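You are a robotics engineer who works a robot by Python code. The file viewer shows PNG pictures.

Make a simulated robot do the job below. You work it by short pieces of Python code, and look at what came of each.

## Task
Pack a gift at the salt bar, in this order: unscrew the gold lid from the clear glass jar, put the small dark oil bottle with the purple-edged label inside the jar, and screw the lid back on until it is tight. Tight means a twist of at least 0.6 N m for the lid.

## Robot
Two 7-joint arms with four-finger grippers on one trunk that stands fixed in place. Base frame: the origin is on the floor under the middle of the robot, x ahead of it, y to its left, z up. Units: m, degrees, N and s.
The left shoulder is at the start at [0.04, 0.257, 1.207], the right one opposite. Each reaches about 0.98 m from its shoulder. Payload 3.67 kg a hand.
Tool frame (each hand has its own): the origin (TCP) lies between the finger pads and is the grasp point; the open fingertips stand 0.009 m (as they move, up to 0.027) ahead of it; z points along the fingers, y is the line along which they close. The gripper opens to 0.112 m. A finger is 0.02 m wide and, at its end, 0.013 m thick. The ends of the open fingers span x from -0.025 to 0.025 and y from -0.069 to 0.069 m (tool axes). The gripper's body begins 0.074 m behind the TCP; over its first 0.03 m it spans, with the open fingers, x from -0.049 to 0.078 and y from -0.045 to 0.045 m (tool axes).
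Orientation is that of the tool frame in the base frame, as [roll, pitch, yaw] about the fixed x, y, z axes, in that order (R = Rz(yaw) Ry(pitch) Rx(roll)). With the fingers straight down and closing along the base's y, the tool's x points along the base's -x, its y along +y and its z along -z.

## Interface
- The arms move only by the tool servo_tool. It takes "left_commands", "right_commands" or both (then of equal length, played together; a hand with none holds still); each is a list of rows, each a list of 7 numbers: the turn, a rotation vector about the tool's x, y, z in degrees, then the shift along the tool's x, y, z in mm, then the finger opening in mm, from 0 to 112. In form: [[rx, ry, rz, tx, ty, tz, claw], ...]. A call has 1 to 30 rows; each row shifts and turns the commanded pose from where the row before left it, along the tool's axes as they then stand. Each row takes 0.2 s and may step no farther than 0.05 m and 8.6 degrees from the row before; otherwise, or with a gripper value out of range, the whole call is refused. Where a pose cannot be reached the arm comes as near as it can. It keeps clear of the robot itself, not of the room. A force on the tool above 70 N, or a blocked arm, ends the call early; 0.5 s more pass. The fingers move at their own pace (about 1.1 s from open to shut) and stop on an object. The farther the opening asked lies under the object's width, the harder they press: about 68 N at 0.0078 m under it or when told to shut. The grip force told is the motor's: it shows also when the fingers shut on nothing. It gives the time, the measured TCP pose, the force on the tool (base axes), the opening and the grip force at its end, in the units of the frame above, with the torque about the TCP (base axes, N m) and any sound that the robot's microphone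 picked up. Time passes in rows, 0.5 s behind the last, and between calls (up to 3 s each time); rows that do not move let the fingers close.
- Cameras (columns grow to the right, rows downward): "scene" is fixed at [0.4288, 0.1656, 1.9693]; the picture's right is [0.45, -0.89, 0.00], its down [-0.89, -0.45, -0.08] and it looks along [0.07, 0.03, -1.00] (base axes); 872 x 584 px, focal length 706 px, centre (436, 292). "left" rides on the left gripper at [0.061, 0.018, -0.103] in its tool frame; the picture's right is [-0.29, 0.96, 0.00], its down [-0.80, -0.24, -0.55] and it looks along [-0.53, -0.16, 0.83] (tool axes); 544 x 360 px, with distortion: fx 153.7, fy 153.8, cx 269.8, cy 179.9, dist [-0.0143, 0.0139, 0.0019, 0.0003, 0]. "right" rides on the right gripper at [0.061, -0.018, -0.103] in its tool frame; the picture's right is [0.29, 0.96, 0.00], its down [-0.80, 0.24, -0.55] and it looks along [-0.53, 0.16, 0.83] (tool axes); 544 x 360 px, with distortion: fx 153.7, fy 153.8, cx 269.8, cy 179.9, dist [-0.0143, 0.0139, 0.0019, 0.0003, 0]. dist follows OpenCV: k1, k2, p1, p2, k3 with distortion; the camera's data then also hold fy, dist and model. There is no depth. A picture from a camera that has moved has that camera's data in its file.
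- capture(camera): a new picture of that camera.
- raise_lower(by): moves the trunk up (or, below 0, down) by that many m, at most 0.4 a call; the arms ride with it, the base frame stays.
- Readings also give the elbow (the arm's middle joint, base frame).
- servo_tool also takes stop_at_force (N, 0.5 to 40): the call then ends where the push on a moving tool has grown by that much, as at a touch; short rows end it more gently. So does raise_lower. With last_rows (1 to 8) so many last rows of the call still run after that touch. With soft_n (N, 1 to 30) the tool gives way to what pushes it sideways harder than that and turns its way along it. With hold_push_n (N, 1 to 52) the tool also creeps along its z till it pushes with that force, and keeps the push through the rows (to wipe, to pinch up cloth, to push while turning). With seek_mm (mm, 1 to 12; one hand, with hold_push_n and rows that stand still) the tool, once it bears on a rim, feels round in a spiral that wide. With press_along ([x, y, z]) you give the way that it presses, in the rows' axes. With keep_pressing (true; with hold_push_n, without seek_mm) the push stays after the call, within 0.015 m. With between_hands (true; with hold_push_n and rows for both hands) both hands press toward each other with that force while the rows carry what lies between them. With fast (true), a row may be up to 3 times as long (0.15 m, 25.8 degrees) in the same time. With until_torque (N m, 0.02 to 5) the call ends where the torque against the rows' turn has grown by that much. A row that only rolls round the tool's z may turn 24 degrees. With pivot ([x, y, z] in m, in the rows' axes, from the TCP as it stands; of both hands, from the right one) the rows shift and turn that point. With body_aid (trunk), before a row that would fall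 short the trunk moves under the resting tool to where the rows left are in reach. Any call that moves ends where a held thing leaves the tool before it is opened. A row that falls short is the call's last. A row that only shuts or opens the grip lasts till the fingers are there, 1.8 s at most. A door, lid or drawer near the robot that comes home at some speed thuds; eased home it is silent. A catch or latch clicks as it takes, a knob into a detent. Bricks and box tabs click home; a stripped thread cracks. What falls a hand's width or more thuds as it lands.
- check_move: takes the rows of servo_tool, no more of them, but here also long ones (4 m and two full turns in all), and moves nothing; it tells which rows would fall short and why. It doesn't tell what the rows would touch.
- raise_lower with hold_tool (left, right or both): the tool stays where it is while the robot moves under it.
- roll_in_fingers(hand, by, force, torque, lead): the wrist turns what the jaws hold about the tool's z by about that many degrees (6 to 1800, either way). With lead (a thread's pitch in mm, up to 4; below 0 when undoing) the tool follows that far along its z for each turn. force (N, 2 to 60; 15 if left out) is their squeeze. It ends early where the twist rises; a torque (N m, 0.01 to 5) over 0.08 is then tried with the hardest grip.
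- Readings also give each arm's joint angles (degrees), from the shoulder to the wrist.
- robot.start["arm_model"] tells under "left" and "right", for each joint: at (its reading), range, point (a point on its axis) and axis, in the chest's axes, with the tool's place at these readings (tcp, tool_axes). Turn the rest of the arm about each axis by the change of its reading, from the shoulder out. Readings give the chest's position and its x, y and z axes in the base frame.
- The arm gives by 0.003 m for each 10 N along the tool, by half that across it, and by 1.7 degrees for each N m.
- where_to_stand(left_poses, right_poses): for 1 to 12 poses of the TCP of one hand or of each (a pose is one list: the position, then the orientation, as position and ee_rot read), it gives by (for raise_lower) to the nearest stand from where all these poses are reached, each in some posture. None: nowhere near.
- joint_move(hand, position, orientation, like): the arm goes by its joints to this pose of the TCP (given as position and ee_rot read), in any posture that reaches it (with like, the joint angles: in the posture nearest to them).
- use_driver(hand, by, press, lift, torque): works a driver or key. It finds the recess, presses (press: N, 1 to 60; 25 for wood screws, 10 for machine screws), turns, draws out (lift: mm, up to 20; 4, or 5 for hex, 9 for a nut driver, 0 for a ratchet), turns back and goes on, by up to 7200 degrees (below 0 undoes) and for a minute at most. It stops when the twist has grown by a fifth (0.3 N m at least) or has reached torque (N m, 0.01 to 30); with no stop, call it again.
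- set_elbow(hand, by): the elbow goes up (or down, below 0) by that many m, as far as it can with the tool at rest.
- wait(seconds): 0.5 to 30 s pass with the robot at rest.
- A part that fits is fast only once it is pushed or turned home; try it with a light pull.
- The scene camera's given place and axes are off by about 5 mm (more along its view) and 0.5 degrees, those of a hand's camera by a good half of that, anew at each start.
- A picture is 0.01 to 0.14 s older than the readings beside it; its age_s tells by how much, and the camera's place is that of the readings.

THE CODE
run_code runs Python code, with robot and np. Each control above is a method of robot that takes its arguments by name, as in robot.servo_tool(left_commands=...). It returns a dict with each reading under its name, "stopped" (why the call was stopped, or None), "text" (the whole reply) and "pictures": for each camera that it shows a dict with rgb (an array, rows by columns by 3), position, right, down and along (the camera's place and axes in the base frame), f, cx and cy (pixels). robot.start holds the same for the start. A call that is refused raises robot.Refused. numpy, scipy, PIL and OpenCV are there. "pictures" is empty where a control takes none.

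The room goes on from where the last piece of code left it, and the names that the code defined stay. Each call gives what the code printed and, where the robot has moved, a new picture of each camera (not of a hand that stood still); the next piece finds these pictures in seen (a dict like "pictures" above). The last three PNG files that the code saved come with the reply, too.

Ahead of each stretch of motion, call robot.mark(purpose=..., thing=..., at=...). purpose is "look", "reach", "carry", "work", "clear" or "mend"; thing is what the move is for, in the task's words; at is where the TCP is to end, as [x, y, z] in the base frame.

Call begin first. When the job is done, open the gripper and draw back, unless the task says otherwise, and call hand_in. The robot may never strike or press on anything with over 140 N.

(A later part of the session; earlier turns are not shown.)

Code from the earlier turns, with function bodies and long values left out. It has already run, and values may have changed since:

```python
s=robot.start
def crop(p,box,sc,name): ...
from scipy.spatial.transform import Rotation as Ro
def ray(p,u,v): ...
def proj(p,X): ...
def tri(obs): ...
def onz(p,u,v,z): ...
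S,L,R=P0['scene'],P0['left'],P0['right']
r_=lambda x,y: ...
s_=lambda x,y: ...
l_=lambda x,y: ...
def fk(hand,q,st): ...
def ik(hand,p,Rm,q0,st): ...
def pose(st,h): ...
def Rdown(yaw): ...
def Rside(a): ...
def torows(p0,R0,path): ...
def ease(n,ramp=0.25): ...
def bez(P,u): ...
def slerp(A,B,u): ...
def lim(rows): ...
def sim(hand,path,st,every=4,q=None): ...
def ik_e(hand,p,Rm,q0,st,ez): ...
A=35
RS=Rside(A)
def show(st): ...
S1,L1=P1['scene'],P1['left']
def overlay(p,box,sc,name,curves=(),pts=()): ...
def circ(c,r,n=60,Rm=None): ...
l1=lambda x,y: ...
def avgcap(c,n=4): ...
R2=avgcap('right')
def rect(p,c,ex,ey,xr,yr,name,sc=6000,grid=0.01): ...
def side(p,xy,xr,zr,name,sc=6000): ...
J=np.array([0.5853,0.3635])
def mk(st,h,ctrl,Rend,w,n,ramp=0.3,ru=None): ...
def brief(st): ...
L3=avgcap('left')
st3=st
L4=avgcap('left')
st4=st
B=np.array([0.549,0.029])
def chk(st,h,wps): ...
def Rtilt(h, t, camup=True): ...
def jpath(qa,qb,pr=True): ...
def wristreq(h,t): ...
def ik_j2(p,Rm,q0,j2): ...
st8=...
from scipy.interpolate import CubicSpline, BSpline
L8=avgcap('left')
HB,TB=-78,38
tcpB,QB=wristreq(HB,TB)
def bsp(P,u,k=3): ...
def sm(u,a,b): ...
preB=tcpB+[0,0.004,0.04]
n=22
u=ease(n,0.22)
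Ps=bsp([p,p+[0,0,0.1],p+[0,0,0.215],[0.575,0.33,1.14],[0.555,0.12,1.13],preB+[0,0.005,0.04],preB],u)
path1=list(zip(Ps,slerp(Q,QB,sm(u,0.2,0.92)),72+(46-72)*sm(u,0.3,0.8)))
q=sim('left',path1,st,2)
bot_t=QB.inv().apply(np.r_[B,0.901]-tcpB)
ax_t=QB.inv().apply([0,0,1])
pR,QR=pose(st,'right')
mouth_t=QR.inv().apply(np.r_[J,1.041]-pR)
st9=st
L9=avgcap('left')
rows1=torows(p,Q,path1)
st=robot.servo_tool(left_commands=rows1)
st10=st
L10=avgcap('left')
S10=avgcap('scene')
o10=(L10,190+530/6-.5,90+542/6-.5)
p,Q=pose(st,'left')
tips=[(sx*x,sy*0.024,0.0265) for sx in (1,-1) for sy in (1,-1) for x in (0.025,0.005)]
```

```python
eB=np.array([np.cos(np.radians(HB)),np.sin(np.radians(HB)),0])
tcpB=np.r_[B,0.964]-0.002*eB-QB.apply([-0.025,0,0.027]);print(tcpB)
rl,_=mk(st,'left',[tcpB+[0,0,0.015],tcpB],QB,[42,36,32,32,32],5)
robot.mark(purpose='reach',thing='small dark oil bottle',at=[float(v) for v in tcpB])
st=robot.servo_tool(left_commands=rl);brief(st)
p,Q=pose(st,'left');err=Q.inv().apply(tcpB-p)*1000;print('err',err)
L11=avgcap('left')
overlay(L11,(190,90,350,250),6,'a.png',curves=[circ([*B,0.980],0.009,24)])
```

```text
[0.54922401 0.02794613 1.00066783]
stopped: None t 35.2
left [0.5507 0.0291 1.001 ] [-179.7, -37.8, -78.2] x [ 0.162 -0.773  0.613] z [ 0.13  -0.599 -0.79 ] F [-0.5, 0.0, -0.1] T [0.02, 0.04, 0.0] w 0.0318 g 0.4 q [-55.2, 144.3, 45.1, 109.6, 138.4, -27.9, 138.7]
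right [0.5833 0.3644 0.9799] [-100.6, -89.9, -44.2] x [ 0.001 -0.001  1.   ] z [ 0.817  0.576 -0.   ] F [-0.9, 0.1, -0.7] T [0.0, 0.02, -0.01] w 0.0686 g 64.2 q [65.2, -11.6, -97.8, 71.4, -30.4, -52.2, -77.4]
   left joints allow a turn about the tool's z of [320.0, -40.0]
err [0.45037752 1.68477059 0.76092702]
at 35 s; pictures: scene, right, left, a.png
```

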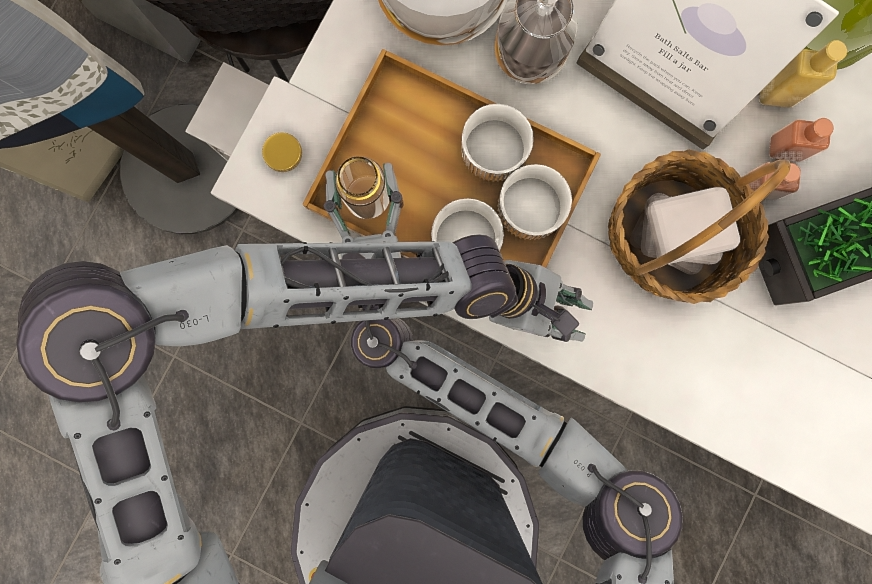

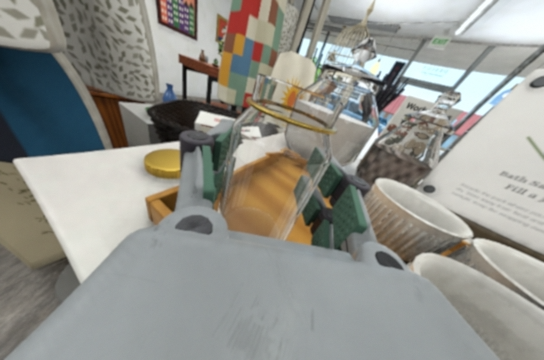

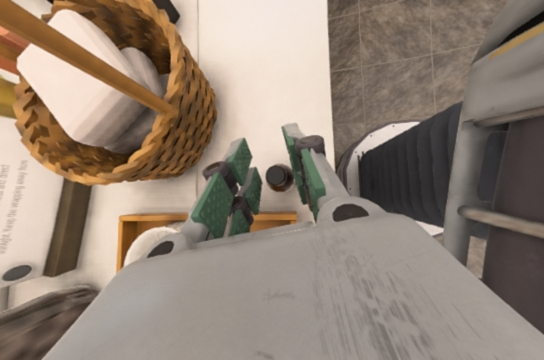

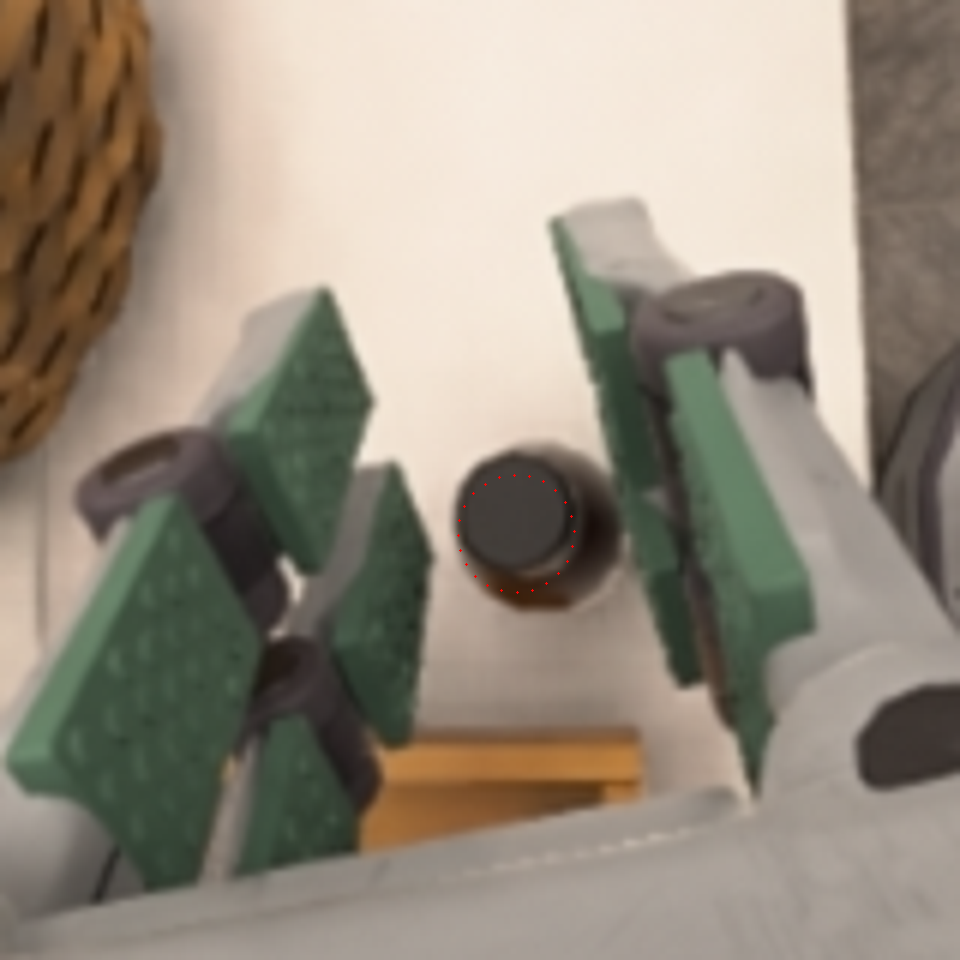

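```python
def toolcam(hand,pairs):
    ps=[];Ms=[]
    for pic,stt in pairs:
        p,Q=pose(stt,hand);ps.append(Q.inv().apply(pic['position']-p));Ms.append(Q.inv().as_matrix()@np.stack([pic['right'],pic['down'],pic['along']],1))
    M=Ro.from_matrix(np.array(Ms)).mean().as_matrix();c=dict(pairs[0][0]);c.update(position=np.mean(ps,0),right=M[:,0],down=M[:,1],along=M[:,2]);print(np.round(ps,4),M.T.round(3));return c
TL=toolcam('left',[(L,s),(L3,st3),(L4,st4),(L8,st8),(L9,st9),(L10,st10),(L11,st)])
TL['position']=np.array([0.061,0.018,-0.103])
f6=lambda X:((proj(TL,X)-[190,90]+.5)*6).round(0)
print(f6([[0.025,-0.016,0.027],[0.005,-0.016,0.027],[-0.005,-0.016,0.027],[-0.025,-0.016,0.027],[0.025,0.016,0.027]]))
up=Q.inv().apply([0,0,1]);o,dd=ray(TL,190+515/6-.5,90+(512+9)/6-.5)
cap_t=o+dd*((0.980-p[2])-o@up)/(dd@up);print('cap top in tool',cap_t,'base',p+Q.apply(cap_t))
want=QB.inv().apply(np.r_[B,0.980]-tcpB);corr=(cap_t-want)*1000;print(want,corr)
if np.linalg.norm(corr)<4:
    st=robot.servo_tool(left_commands=[[0,0,0,*map(float,corr),27],[0,0,0,0,0,0,22],[0,0,0,0,0,0,10]]);brief(st);st12=st
    L12=avgcap('left');crop(L12,(190,90,350,250),6,'a.png')
```

```text
[[ 0.0622  0.0168 -0.1048]
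 [ 0.06    0.0183 -0.1044]
 [ 0.0622  0.0212 -0.1031]
 [ 0.0617  0.0194 -0.1038]
 [ 0.0616  0.0192 -0.1038]
 [ 0.0611  0.0181 -0.1032]
 [ 0.0618  0.0191 -0.1021]] [[-0.288  0.958  0.001]
 [-0.797 -0.239 -0.554]
 [-0.53  -0.161  0.833]]
[[329. 299.]
 [378. 419.]
 [399. 473.]
 [438. 570.]
 [544. 234.]]
cap top in tool [-0.01284056  0.00091408  0.01661234] base [0.54989828 0.0288931  0.98      ]
[-1.35733949e-02  3.85864659e-17  1.56231509e-02] [0.73283271 0.91408467 0.9891933 ]
stopped: None t 36.0
left [0.5499 0.0267 0.9999] [-179.6, -38.0, -78.3] x [ 0.16  -0.772  0.616] z [ 0.132 -0.601 -0.788] F [0.2, 0.7, 2.2] T [0.05, -0.05, 0.02] w 0.031 g 67.0 q [-55.1, 144.6, 45.0, 109.8, 138.3, -27.5, 139.1]
right [0.5833 0.3645 0.9799] [-106.1, -89.9, -38.8] x [ 0.001 -0.001  1.   ] z [ 0.818  0.575 -0.   ] F [-0.9, 0.0, -0.4] T [0.0, -0.04, 0.01] w 0.0686 g 64.3 q [65.2, -11.6, -97.8, 71.4, -30.4, -52.2, -77.4]
   left_mean force [0.54, 0.58, 1.31]
   right_mean force [-0.12, -0.12, -0.43]
   left joints allow a turn about the tool's z of [320.0, -40.0]
at 36 s; pictures: scene, right, a.png
```

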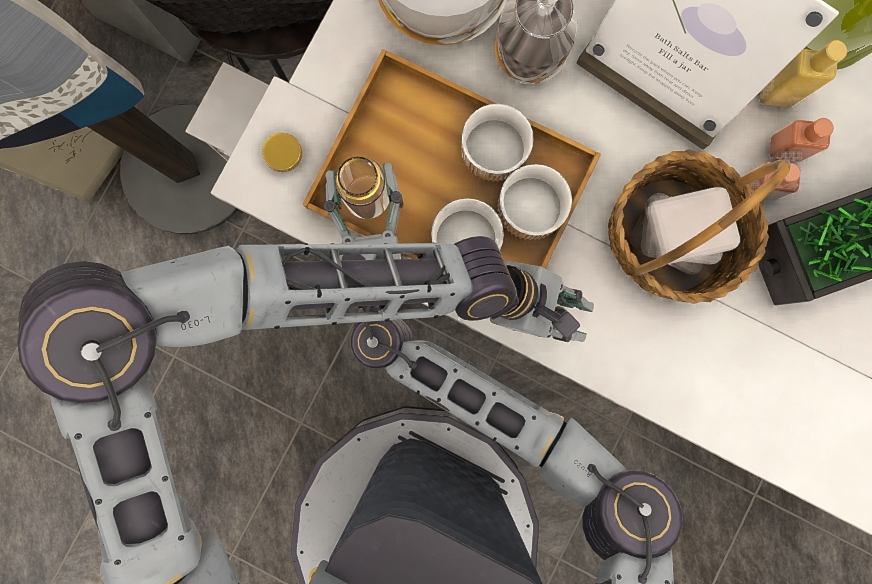

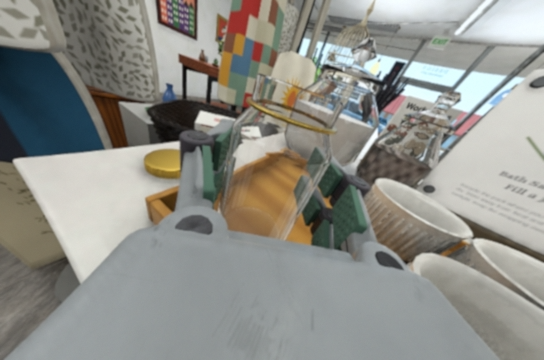

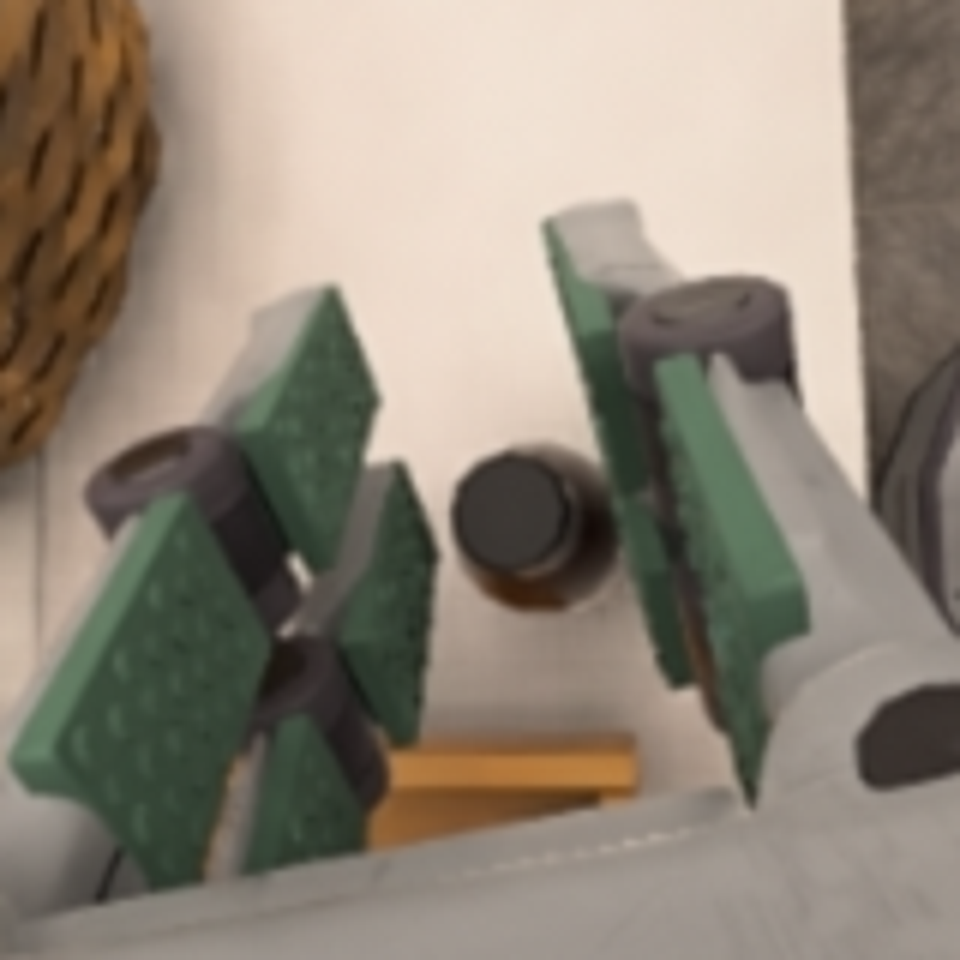

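```python
st=robot.wait(seconds=0.5);brief(st)
L12=avgcap('left');crop(L12,(190,90,350,250),6,'a.png')
```

```text
stopped: None t 36.5
left [0.5499 0.0267 0.9999] [-179.6, -38.0, -78.3] x [ 0.16  -0.772  0.616] z [ 0.132 -0.601 -0.788] F [-0.6, 1.4, 1.9] T [0.12, -0.04, 0.02] w 0.031 g 66.7 q [-55.1, 144.6, 45.0, 109.8, 138.4, -27.6, 139.1]
right [0.5833 0.3645 0.9799] [-104.7, -90.0, -40.0] x [ 0. -0.  1.] z [0.816 0.578 0.   ] F [0.6, 0.7, -0.3] T [0.0, -0.02, 0.01] w 0.0686 g 64.0 q [65.2, -11.6, -97.8, 71.4, -30.4, -52.2, -77.4]
   left_mean force [0.0, 0.7, 2.02]
   right_mean force [-0.17, -0.05, 0.05]
at 37 s; pictures: scene, a.png
```

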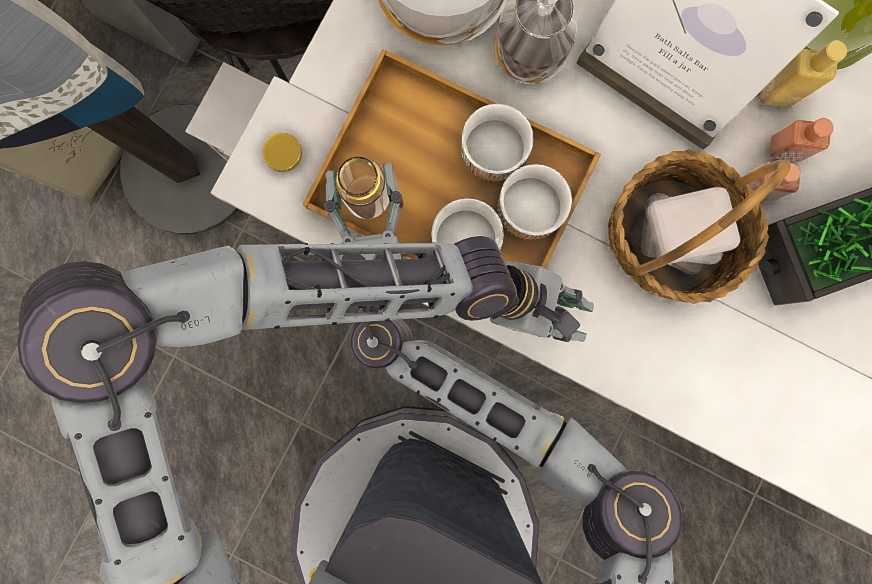

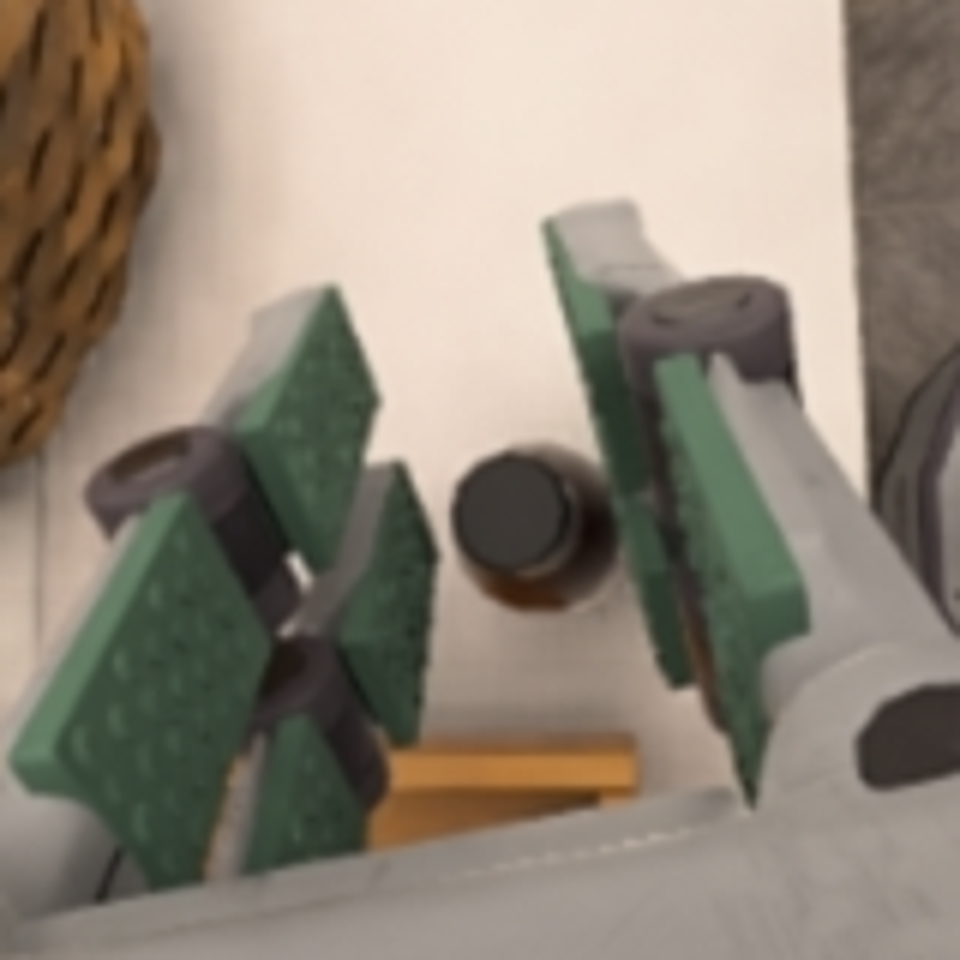

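```python
st12=st;p,Q=pose(st,'left')
ax_t=Q.inv().apply([0,0,1]);o,dd=ray(TL,190+511/6-.5,90+(513+9)/6-.5)
cap_t=o+dd*((0.980-p[2])-o@ax_t)/(dd@ax_t);bot_t=cap_t-0.079*ax_t;print(cap_t,bot_t)
rl,_=mk(st,'left',[p+[0,0.002,0.025]],Q,10,3,0.5)
robot.mark(purpose='carry',thing='small dark oil bottle',at=[0.6,0.32,1.08])
st=robot.servo_tool(left_commands=rl);brief(st)
L13=avgcap('left');crop(L13,(190,90,350,250),6,'a.png')
```

```text
[-0.01225909  0.00041618  0.01567309] [-0.06089634  0.00085078  0.07792442]
stopped: None t 37.5
left [0.5498 0.0298 1.0257] [-179.8, -38.1, -78.3] x [ 0.16  -0.771  0.617] z [ 0.129 -0.604 -0.787] F [-0.2, 0.4, -1.0] T [0.01, 0.02, -0.02] w 0.031 g 66.8 q [-52.8, 143.5, 46.0, 110.0, 139.4, -30.2, 139.5]
right [0.5833 0.3644 0.9799] [-100.3, -89.8, -44.6] x [ 0.002 -0.002  1.   ] z [ 0.818  0.575 -0.001] F [-0.9, 0.0, 0.7] T [0.01, 0.02, 0.0] w 0.0686 g 64.7 q [65.2, -11.6, -97.8, 71.4, -30.4, -52.2, -77.4]
   left joints allow a turn about the tool's z of [320.0, -40.0]
at 38 s; pictures: scene, right, left, a.png
```

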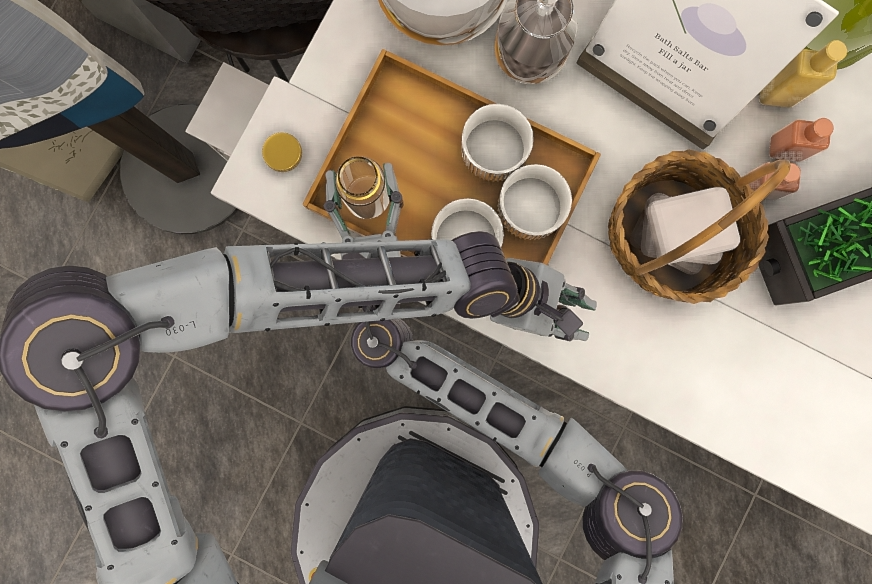

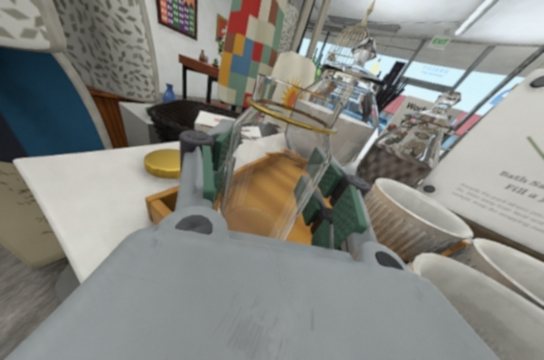

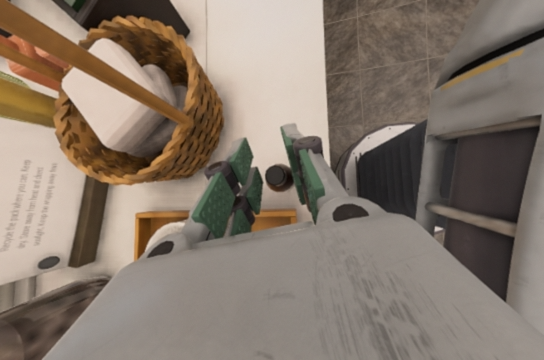

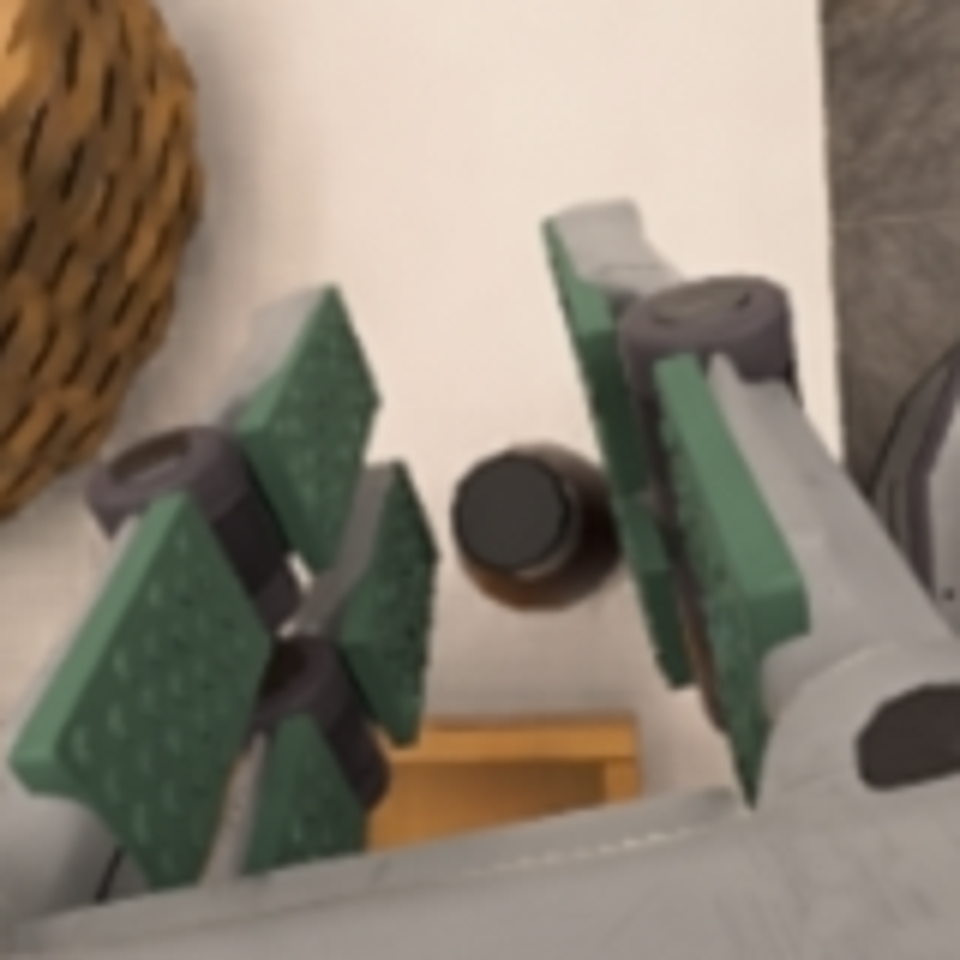

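```python
pR0,QR0=pose(st,'right');pL0,QL0=pose(st,'left')
TJ=52;QRt=RS*Ro.from_euler('z',TJ,degrees=True);pRt=pR0+[-0.032,0.018,0.04]
M=pRt+QRt.apply(mouth_t);ax=QRt.apply([1,0,0]);QI=Rtilt(A-90,TB-TJ)
n=15;u=ease(n,0.3)
b0=pL0+QL0.apply(bot_t);b1=M+0.014*ax
Pb=bsp([b0,b0+[0,0.005,0.09],[0.57,0.16,1.065],b1+[0.002,-0.05,0.008],b1],u)
Qs=slerp(QL0,QI,sm(u,0.1,1.0))
pathL=[(b-Q.apply(bot_t),Q,10) for b,Q in zip(Pb,Qs)]
ur=sm(np.arange(1,n+1)/n,0,0.85)
pathR=list(zip(bez([pR0,pR0+[0,0,0.04],pRt],ur),slerp(QR0,QRt,sm(np.arange(1,n+1)/n,0.2,0.9)),[58]*n))
rl=torows(pL0,QL0,pathL);rr=torows(pR0,QR0,pathR);print(lim(rl),lim(rr))
for b,(pp,QQ,_) in zip(Pb,pathR):
    rim=pp+QQ.apply(np.c_[[-0.072]*24,circ([0,0,0],0.035,24)[:,:2]]);print(b.round(3),'jar low',rim[:,2].min().round(3),'minx',rim[:,0].min().round(3),'maxy',rim[:,1].max().round(3))
sim('left',pathL,st,3);sim('right',pathR,st,7)
c=robot.check_move(left_commands=rl+torows(pathL[-1][0],QI,[(pathL[-1][0]-0.072*ax,QI,10)]),right_commands=rr+[[0,0,0,0,0,0,58]]);print(c['text'])
```

```text
(15, np.float64(8.0), np.float64(28.9)) (15, np.float64(7.4), np.float64(7.3))
[0.549 0.03  0.932] jar low 0.909 minx 0.548 maxy 0.399
[0.549 0.032 0.948] jar low 0.912 minx 0.548 maxy 0.399
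[0.55  0.038 0.972] jar low 0.916 minx 0.548 maxy 0.4
[0.552 0.053 0.998] jar low 0.921 minx 0.546 maxy 0.402
[0.556 0.075 1.021] jar low 0.926 minx 0.542 maxy 0.406
[0.56  0.103 1.037] jar low 0.93 minx 0.535 maxy 0.413
[0.565 0.132 1.048] jar low 0.933 minx 0.526 maxy 0.421
[0.57  0.163 1.056] jar low 0.936 minx 0.517 maxy 0.43
[0.575 0.194 1.062] jar low 0.939 minx 0.507 maxy 0.438
[0.579 0.226 1.066] jar low 0.941 minx 0.499 maxy 0.446
[0.583 0.258 1.068] jar low 0.944 minx 0.493 maxy 0.451
[0.586 0.288 1.069] jar low 0.946 minx 0.489 maxy 0.454
[0.587 0.312 1.067] jar low 0.948 minx 0.488 maxy 0.455
[0.587 0.328 1.066] jar low 0.948 minx 0.488 maxy 0.456
[0.587 0.334 1.065] jar low 0.948 minx 0.488 maxy 0.456
0 [0.55  0.03  1.031] [-53. 143.  46. 109. 140. -31. 139.] 0.0 elbow [0.29 0.45 1.37] wrist [0.52 0.16 1.21]
3 [0.554 0.05  1.097] [-47. 141.  48. 108. 142. -40. 140.] 0.0 elbow [0.27 0.46 1.39] wrist [0.53 0.18 1.28]
6 [0.58  0.105 1.142] [-40. 147.  45.  98. 142. -59. 148.] 0.0 elbow [0.26 0.43 1.43] wrist [0.56 0.18 1.35]
9 [0.613 0.173 1.142] [-57. 147.  64.  83. 119. -90. 163.] 0.0 elbow [0.31 0.42 1.36] wrist [0.62 0.17 1.36]
12 [0.632 0.249 1.129] [ -65.  146.   70.   75.  107. -103.  162.] 0.0 elbow [0.33 0.43 1.33] wrist [0.66 0.21 1.34]
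14 [0.632 0.27  1.126] [ -65.  145.   69.   75.  106. -103.  160.] 0.0 elbow [0.32 0.44 1.33] wrist [0.66 0.23 1.34]
0 [0.583 0.364 0.981] [ 65. -12. -98.  70. -30. -52. -77.] 0.0 elbow [ 0.35 -0.15  1.06] wrist [0.4  0.24 0.98]
7 [0.568 0.373 1.016] [ 61. -12. -90.  74. -31. -52. -64.] 0.0 elbow [ 0.33 -0.15  1.04] wrist [0.39 0.25 1.02]
14 [0.551 0.382 1.02 ] [ 53. -14. -83.  75. -36. -50. -44.] 0.0 elbow [ 0.31 -0.14  1.01] wrist [0.37 0.26 1.02]
every row is in reach
at 38 s; pictures: scene
```

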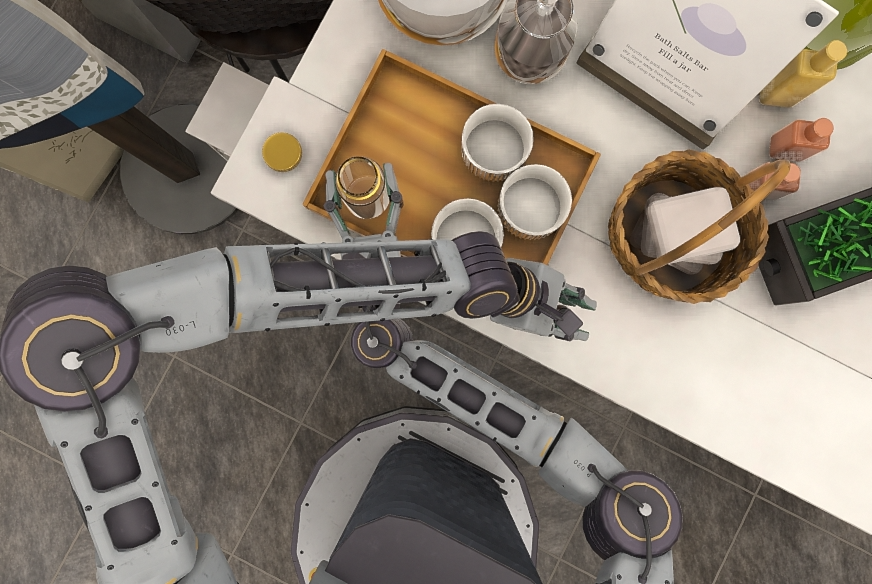

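```python
robot.mark(purpose='carry',thing='small dark oil bottle',at=[float(v) for v in pathL[-1][0]])
st=robot.servo_tool(left_commands=rl,right_commands=rr);brief(st);st14=st
def look_insert():
    global R14,L14,S14
    R14=avgcap('right');L14=avgcap('left');S14=avgcap('scene',2)
    pR,QR=pose(st,'right');pL,QL=pose(st,'left')
    Mn=pR+QR.apply(mouth_t);bn=pL+QL.apply(bot_t)
    print('bottom rel mouth (right tool)',(QR.inv().apply(bn-Mn)*1000).round(1),'axis',QR.inv().apply(QL.apply(ax_t)).round(3))
    rect(R14,Mn,QR.apply([0,1,0]),QR.apply([1,0,0]),(-0.06,0.06),(-0.08,0.05),'a.png',6000)
    rect(L14,Mn,QR.apply([0,0,-1]),QR.apply([0,1,0]),(-0.06,0.06),(-0.06,0.06),'b.png',6000)
    crop(S14,(300,100,500,280),5,'c.png')
look_insert()
```

```text
stopped: None t 40.9
left [0.6317 0.2708 1.1235] [179.9, 13.8, -55.3] x [ 0.553 -0.798 -0.239] z [-0.137  0.195 -0.971] F [0.5, 0.1, -0.3] T [-0.04, -0.02, 0.03] w 0.031 g 66.2 q [-60.1, 145.5, 62.9, 76.3, 110.8, -100.3, 159.9]
right [0.5529 0.3812 1.0187] [-89.8, -38.2, -55.1] x [ 0.45  -0.645  0.618] z [0.819 0.574 0.003] F [-0.7, 1.1, -0.8] T [-0.04, -0.01, 0.0] w 0.0686 g 64.0 q [52.5, -13.3, -83.0, 76.1, -36.0, -50.3, -44.2]
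   left joints allow a turn about the tool's z of [330.0, -10.0]
   right joints allow a turn about the tool's z of [30.0, -170.0]
bottom rel mouth (right tool) [11.4 -0.3 -0.3] axis [1.    0.    0.004]
at 41 s; pictures: scene, right, left, a.png, b.png, c.png
```

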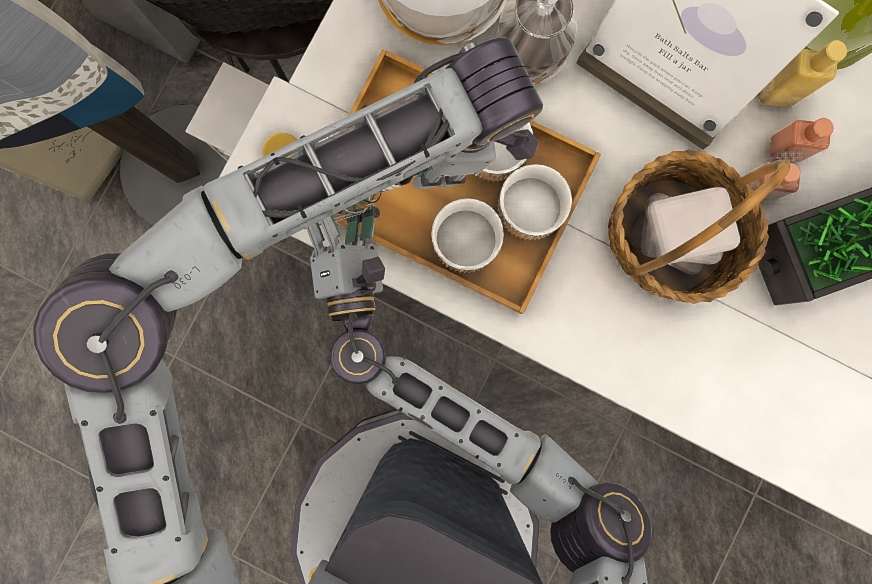

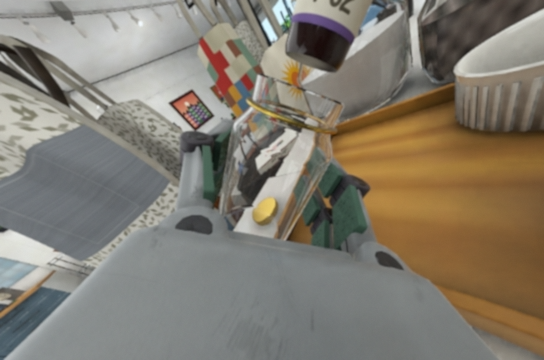

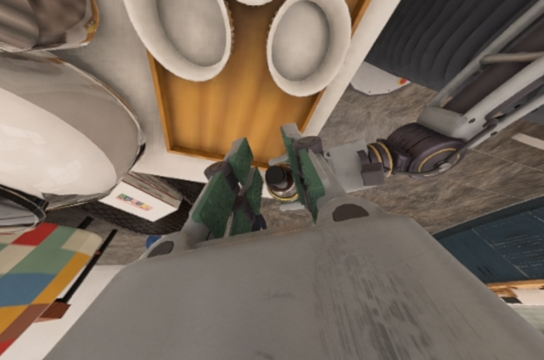

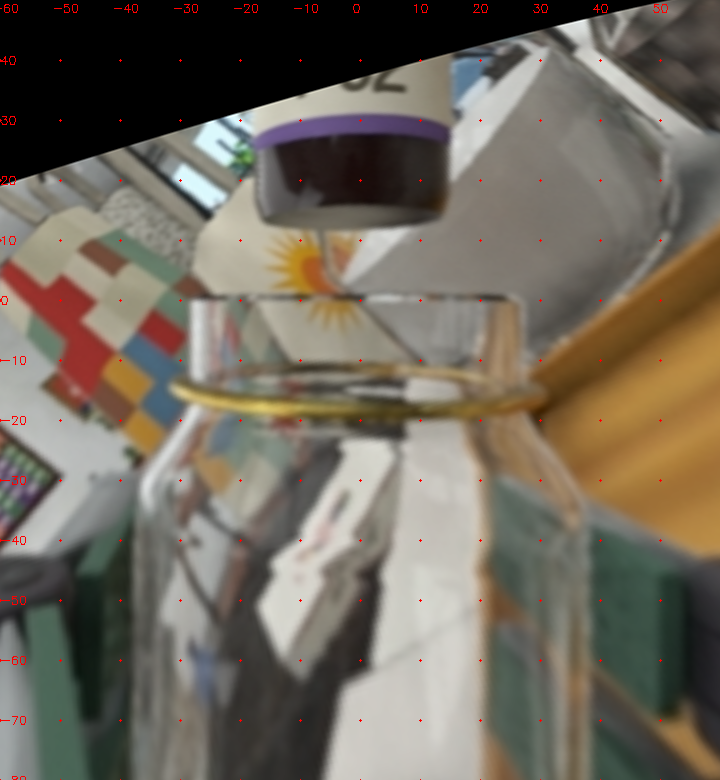

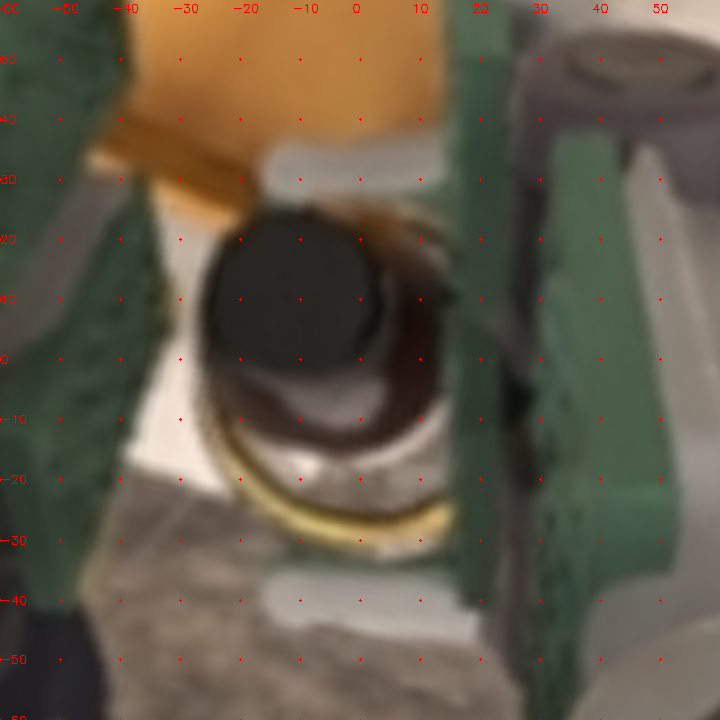

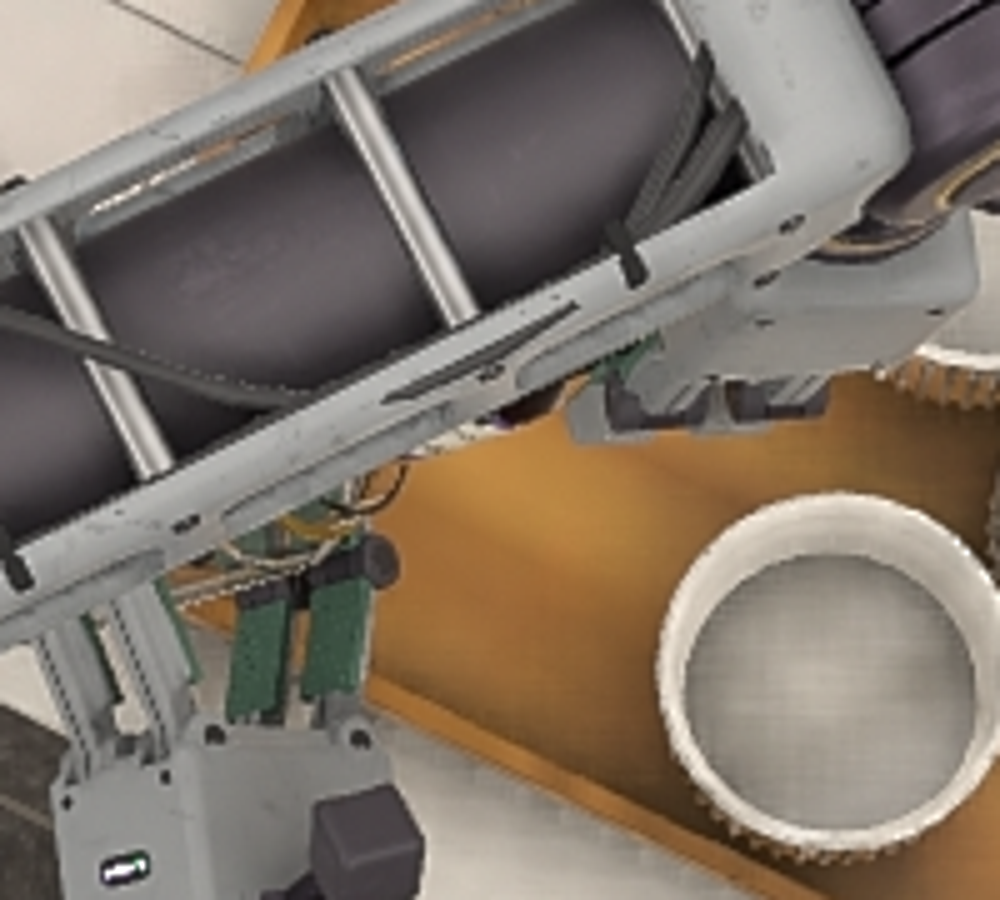

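```python
pR,QR=pose(st,'right');pL,QL=pose(st,'left')
tgt=pL+QR.apply([-0.0705,0.0035,0])
rl,_=mk(st,'left',[tgt],QL,10,10,0.2)
robot.mark(purpose='carry',thing='small dark oil bottle',at=[float(v) for v in tgt])
st=robot.servo_tool(left_commands=rl,stop_at_force=4);brief(st)
look_insert()
```

```text
stopped: None t 44.3
left [0.6022 0.3124 1.0785] [-180.0, 13.8, -55.3] x [ 0.553 -0.798 -0.239] z [-0.136  0.196 -0.971] F [0.2, 0.5, -1.3] T [-0.02, -0.06, 0.02] w 0.031 g 66.8 q [-54.7, 139.3, 51.9, 86.5, 112.1, -92.4, 159.6]
right [0.5528 0.381  1.0187] [-89.8, -38.2, -55.1] x [ 0.45  -0.645  0.618] z [0.819 0.574 0.003] F [0.0, -0.4, -0.5] T [-0.03, -0.01, 0.0] w 0.0686 g 64.4 q [52.4, -13.3, -83.0, 76.1, -36.0, -50.3, -44.2]
   left joints allow a turn about the tool's z of [330.0, -10.0]
bottom rel mouth (right tool) [-56.6   3.4  -0.4] axis [1.    0.    0.003]
at 44 s; pictures: scene, left, a.png, b.png, c.png
```

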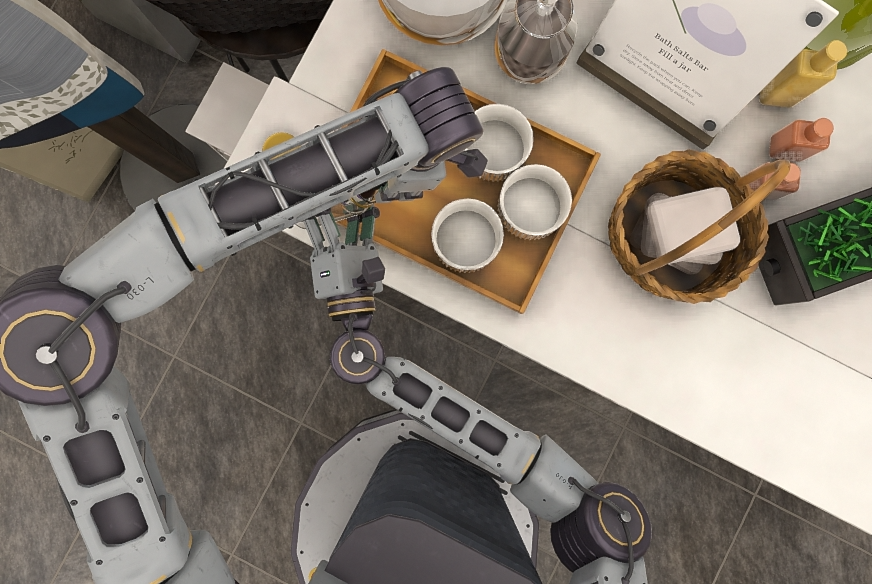

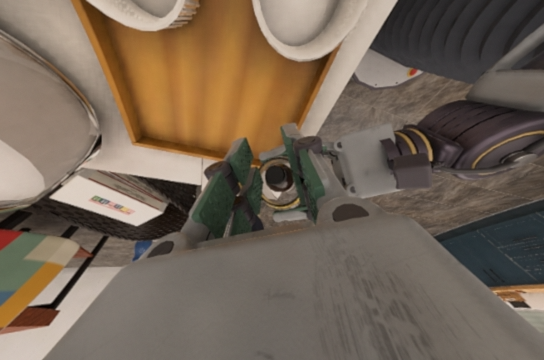

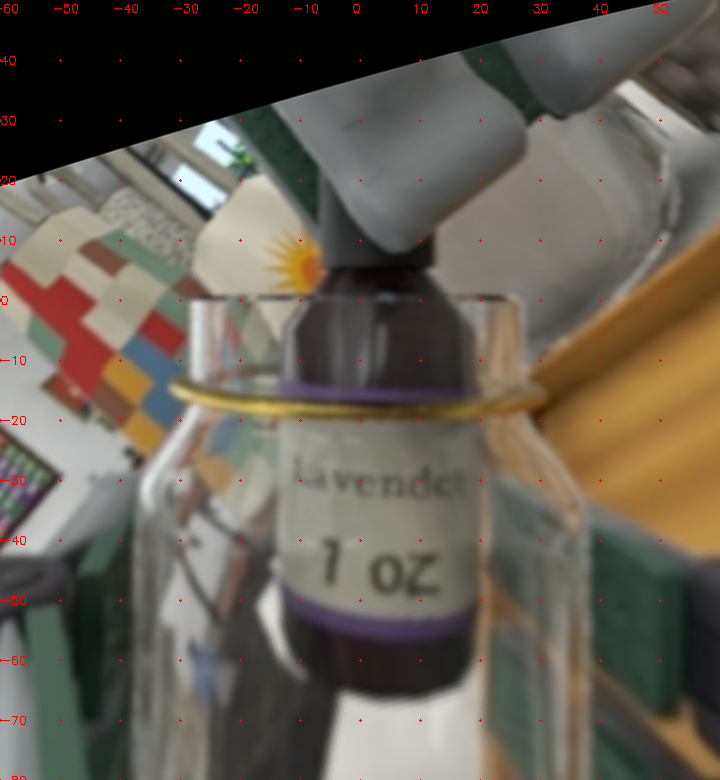

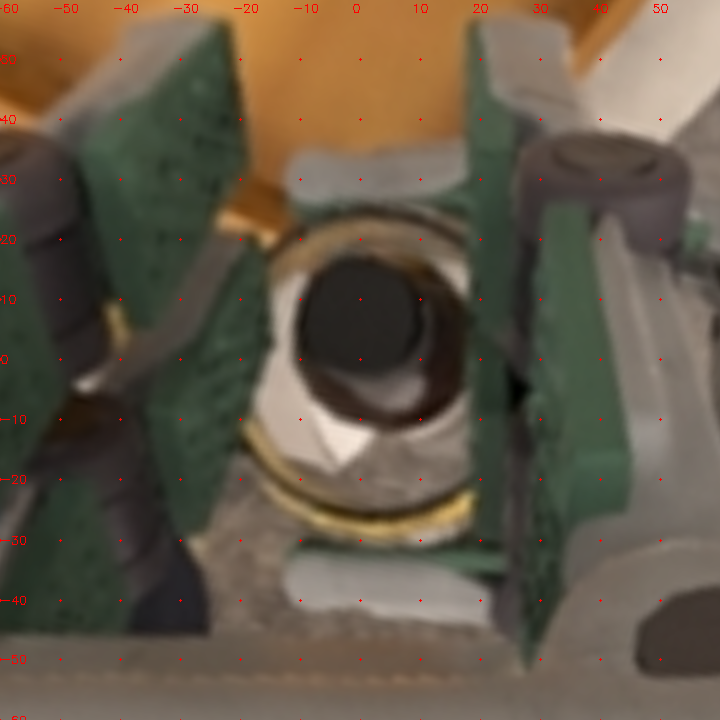

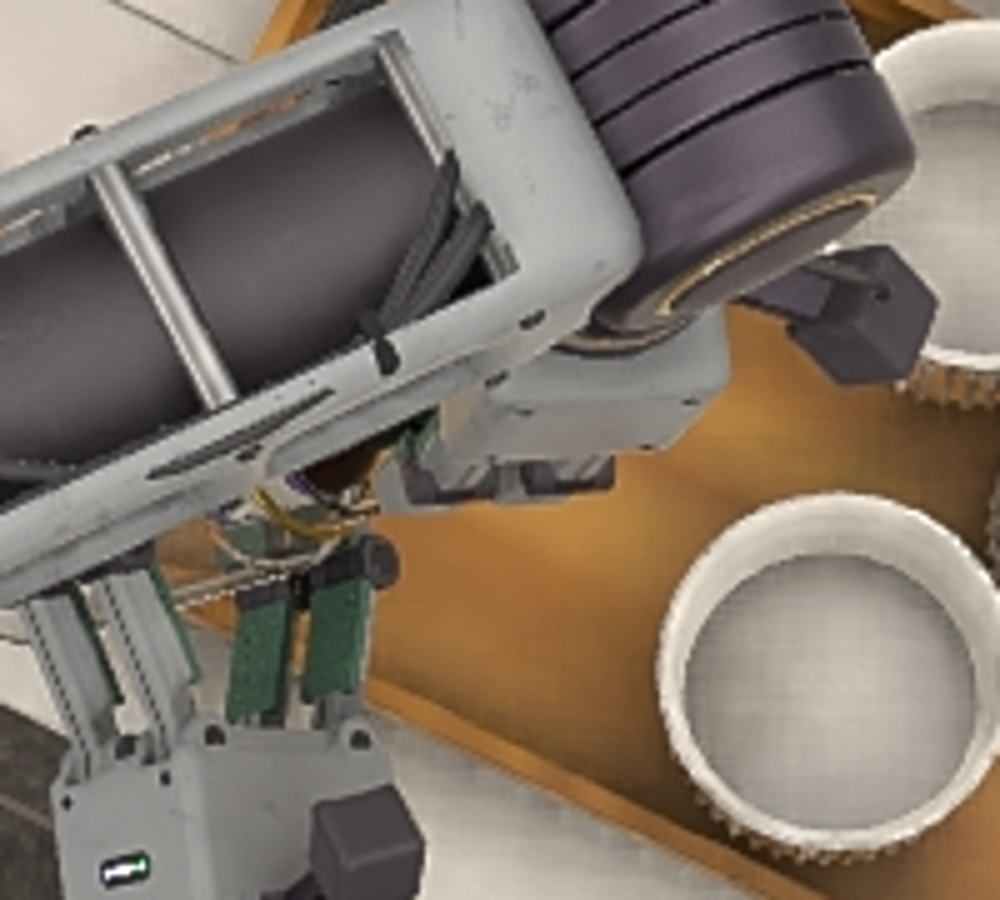

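```python
robot.mark(purpose='clear',thing='small dark oil bottle',at=st['left_position'])
st=robot.servo_tool(left_commands=[[0,0,0,0,0,0,44]]);brief(st);print(st['text'][-300:])
look_insert()
```

```text
stopped: None t 44.8
left [0.6016 0.3139 1.0778] [180.0, 14.2, -55.2] x [ 0.553 -0.796 -0.245] z [-0.14   0.201 -0.969] F [0.5, 0.1, -0.2] T [-0.01, 0.01, -0.01] w 0.044 g 0.1 q [-54.8, 139.6, 51.9, 86.2, 112.1, -92.7, 159.5]
right [0.5528 0.3811 1.0184] [-89.8, -38.2, -55.1] x [ 0.45  -0.645  0.618] z [0.819 0.574 0.003] F [-0.7, 0.0, -1.6] T [-0.04, -0.02, 0.0] w 0.0686 g 64.1 q [52.4, -13.3, -83.0, 76.1, -36.0, -50.3, -44.2]
   left_mean force [0.29, 0.1, -0.05]
   right_mean force [-0.12, 0.15, -1.48]
   left joints allow a turn about the tool's z of [330.0, -10.0]
 -83.0, 76.1, -36.0, -50.3, -44.2]
right_elbow: [0.3083, -0.143, 1.0074]
left joints allow a turn about the tool's z of: [330.0, -10.0]
trunk travel left (down, up): [-0.329, 0.185]
chest position: [0.0066, 0.0029, 1.2062]
chest axes: [[1.0, 0.0, -0.0049], [0.0, 1.0, -0.0024], [0.0049, 0.0024, 1.0]]
bottom rel mouth (right tool) [-58.    2.1  -0.2] axis [1.    0.007 0.004]
at 45 s; pictures: scene, left, a.png, b.png, c.png
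```

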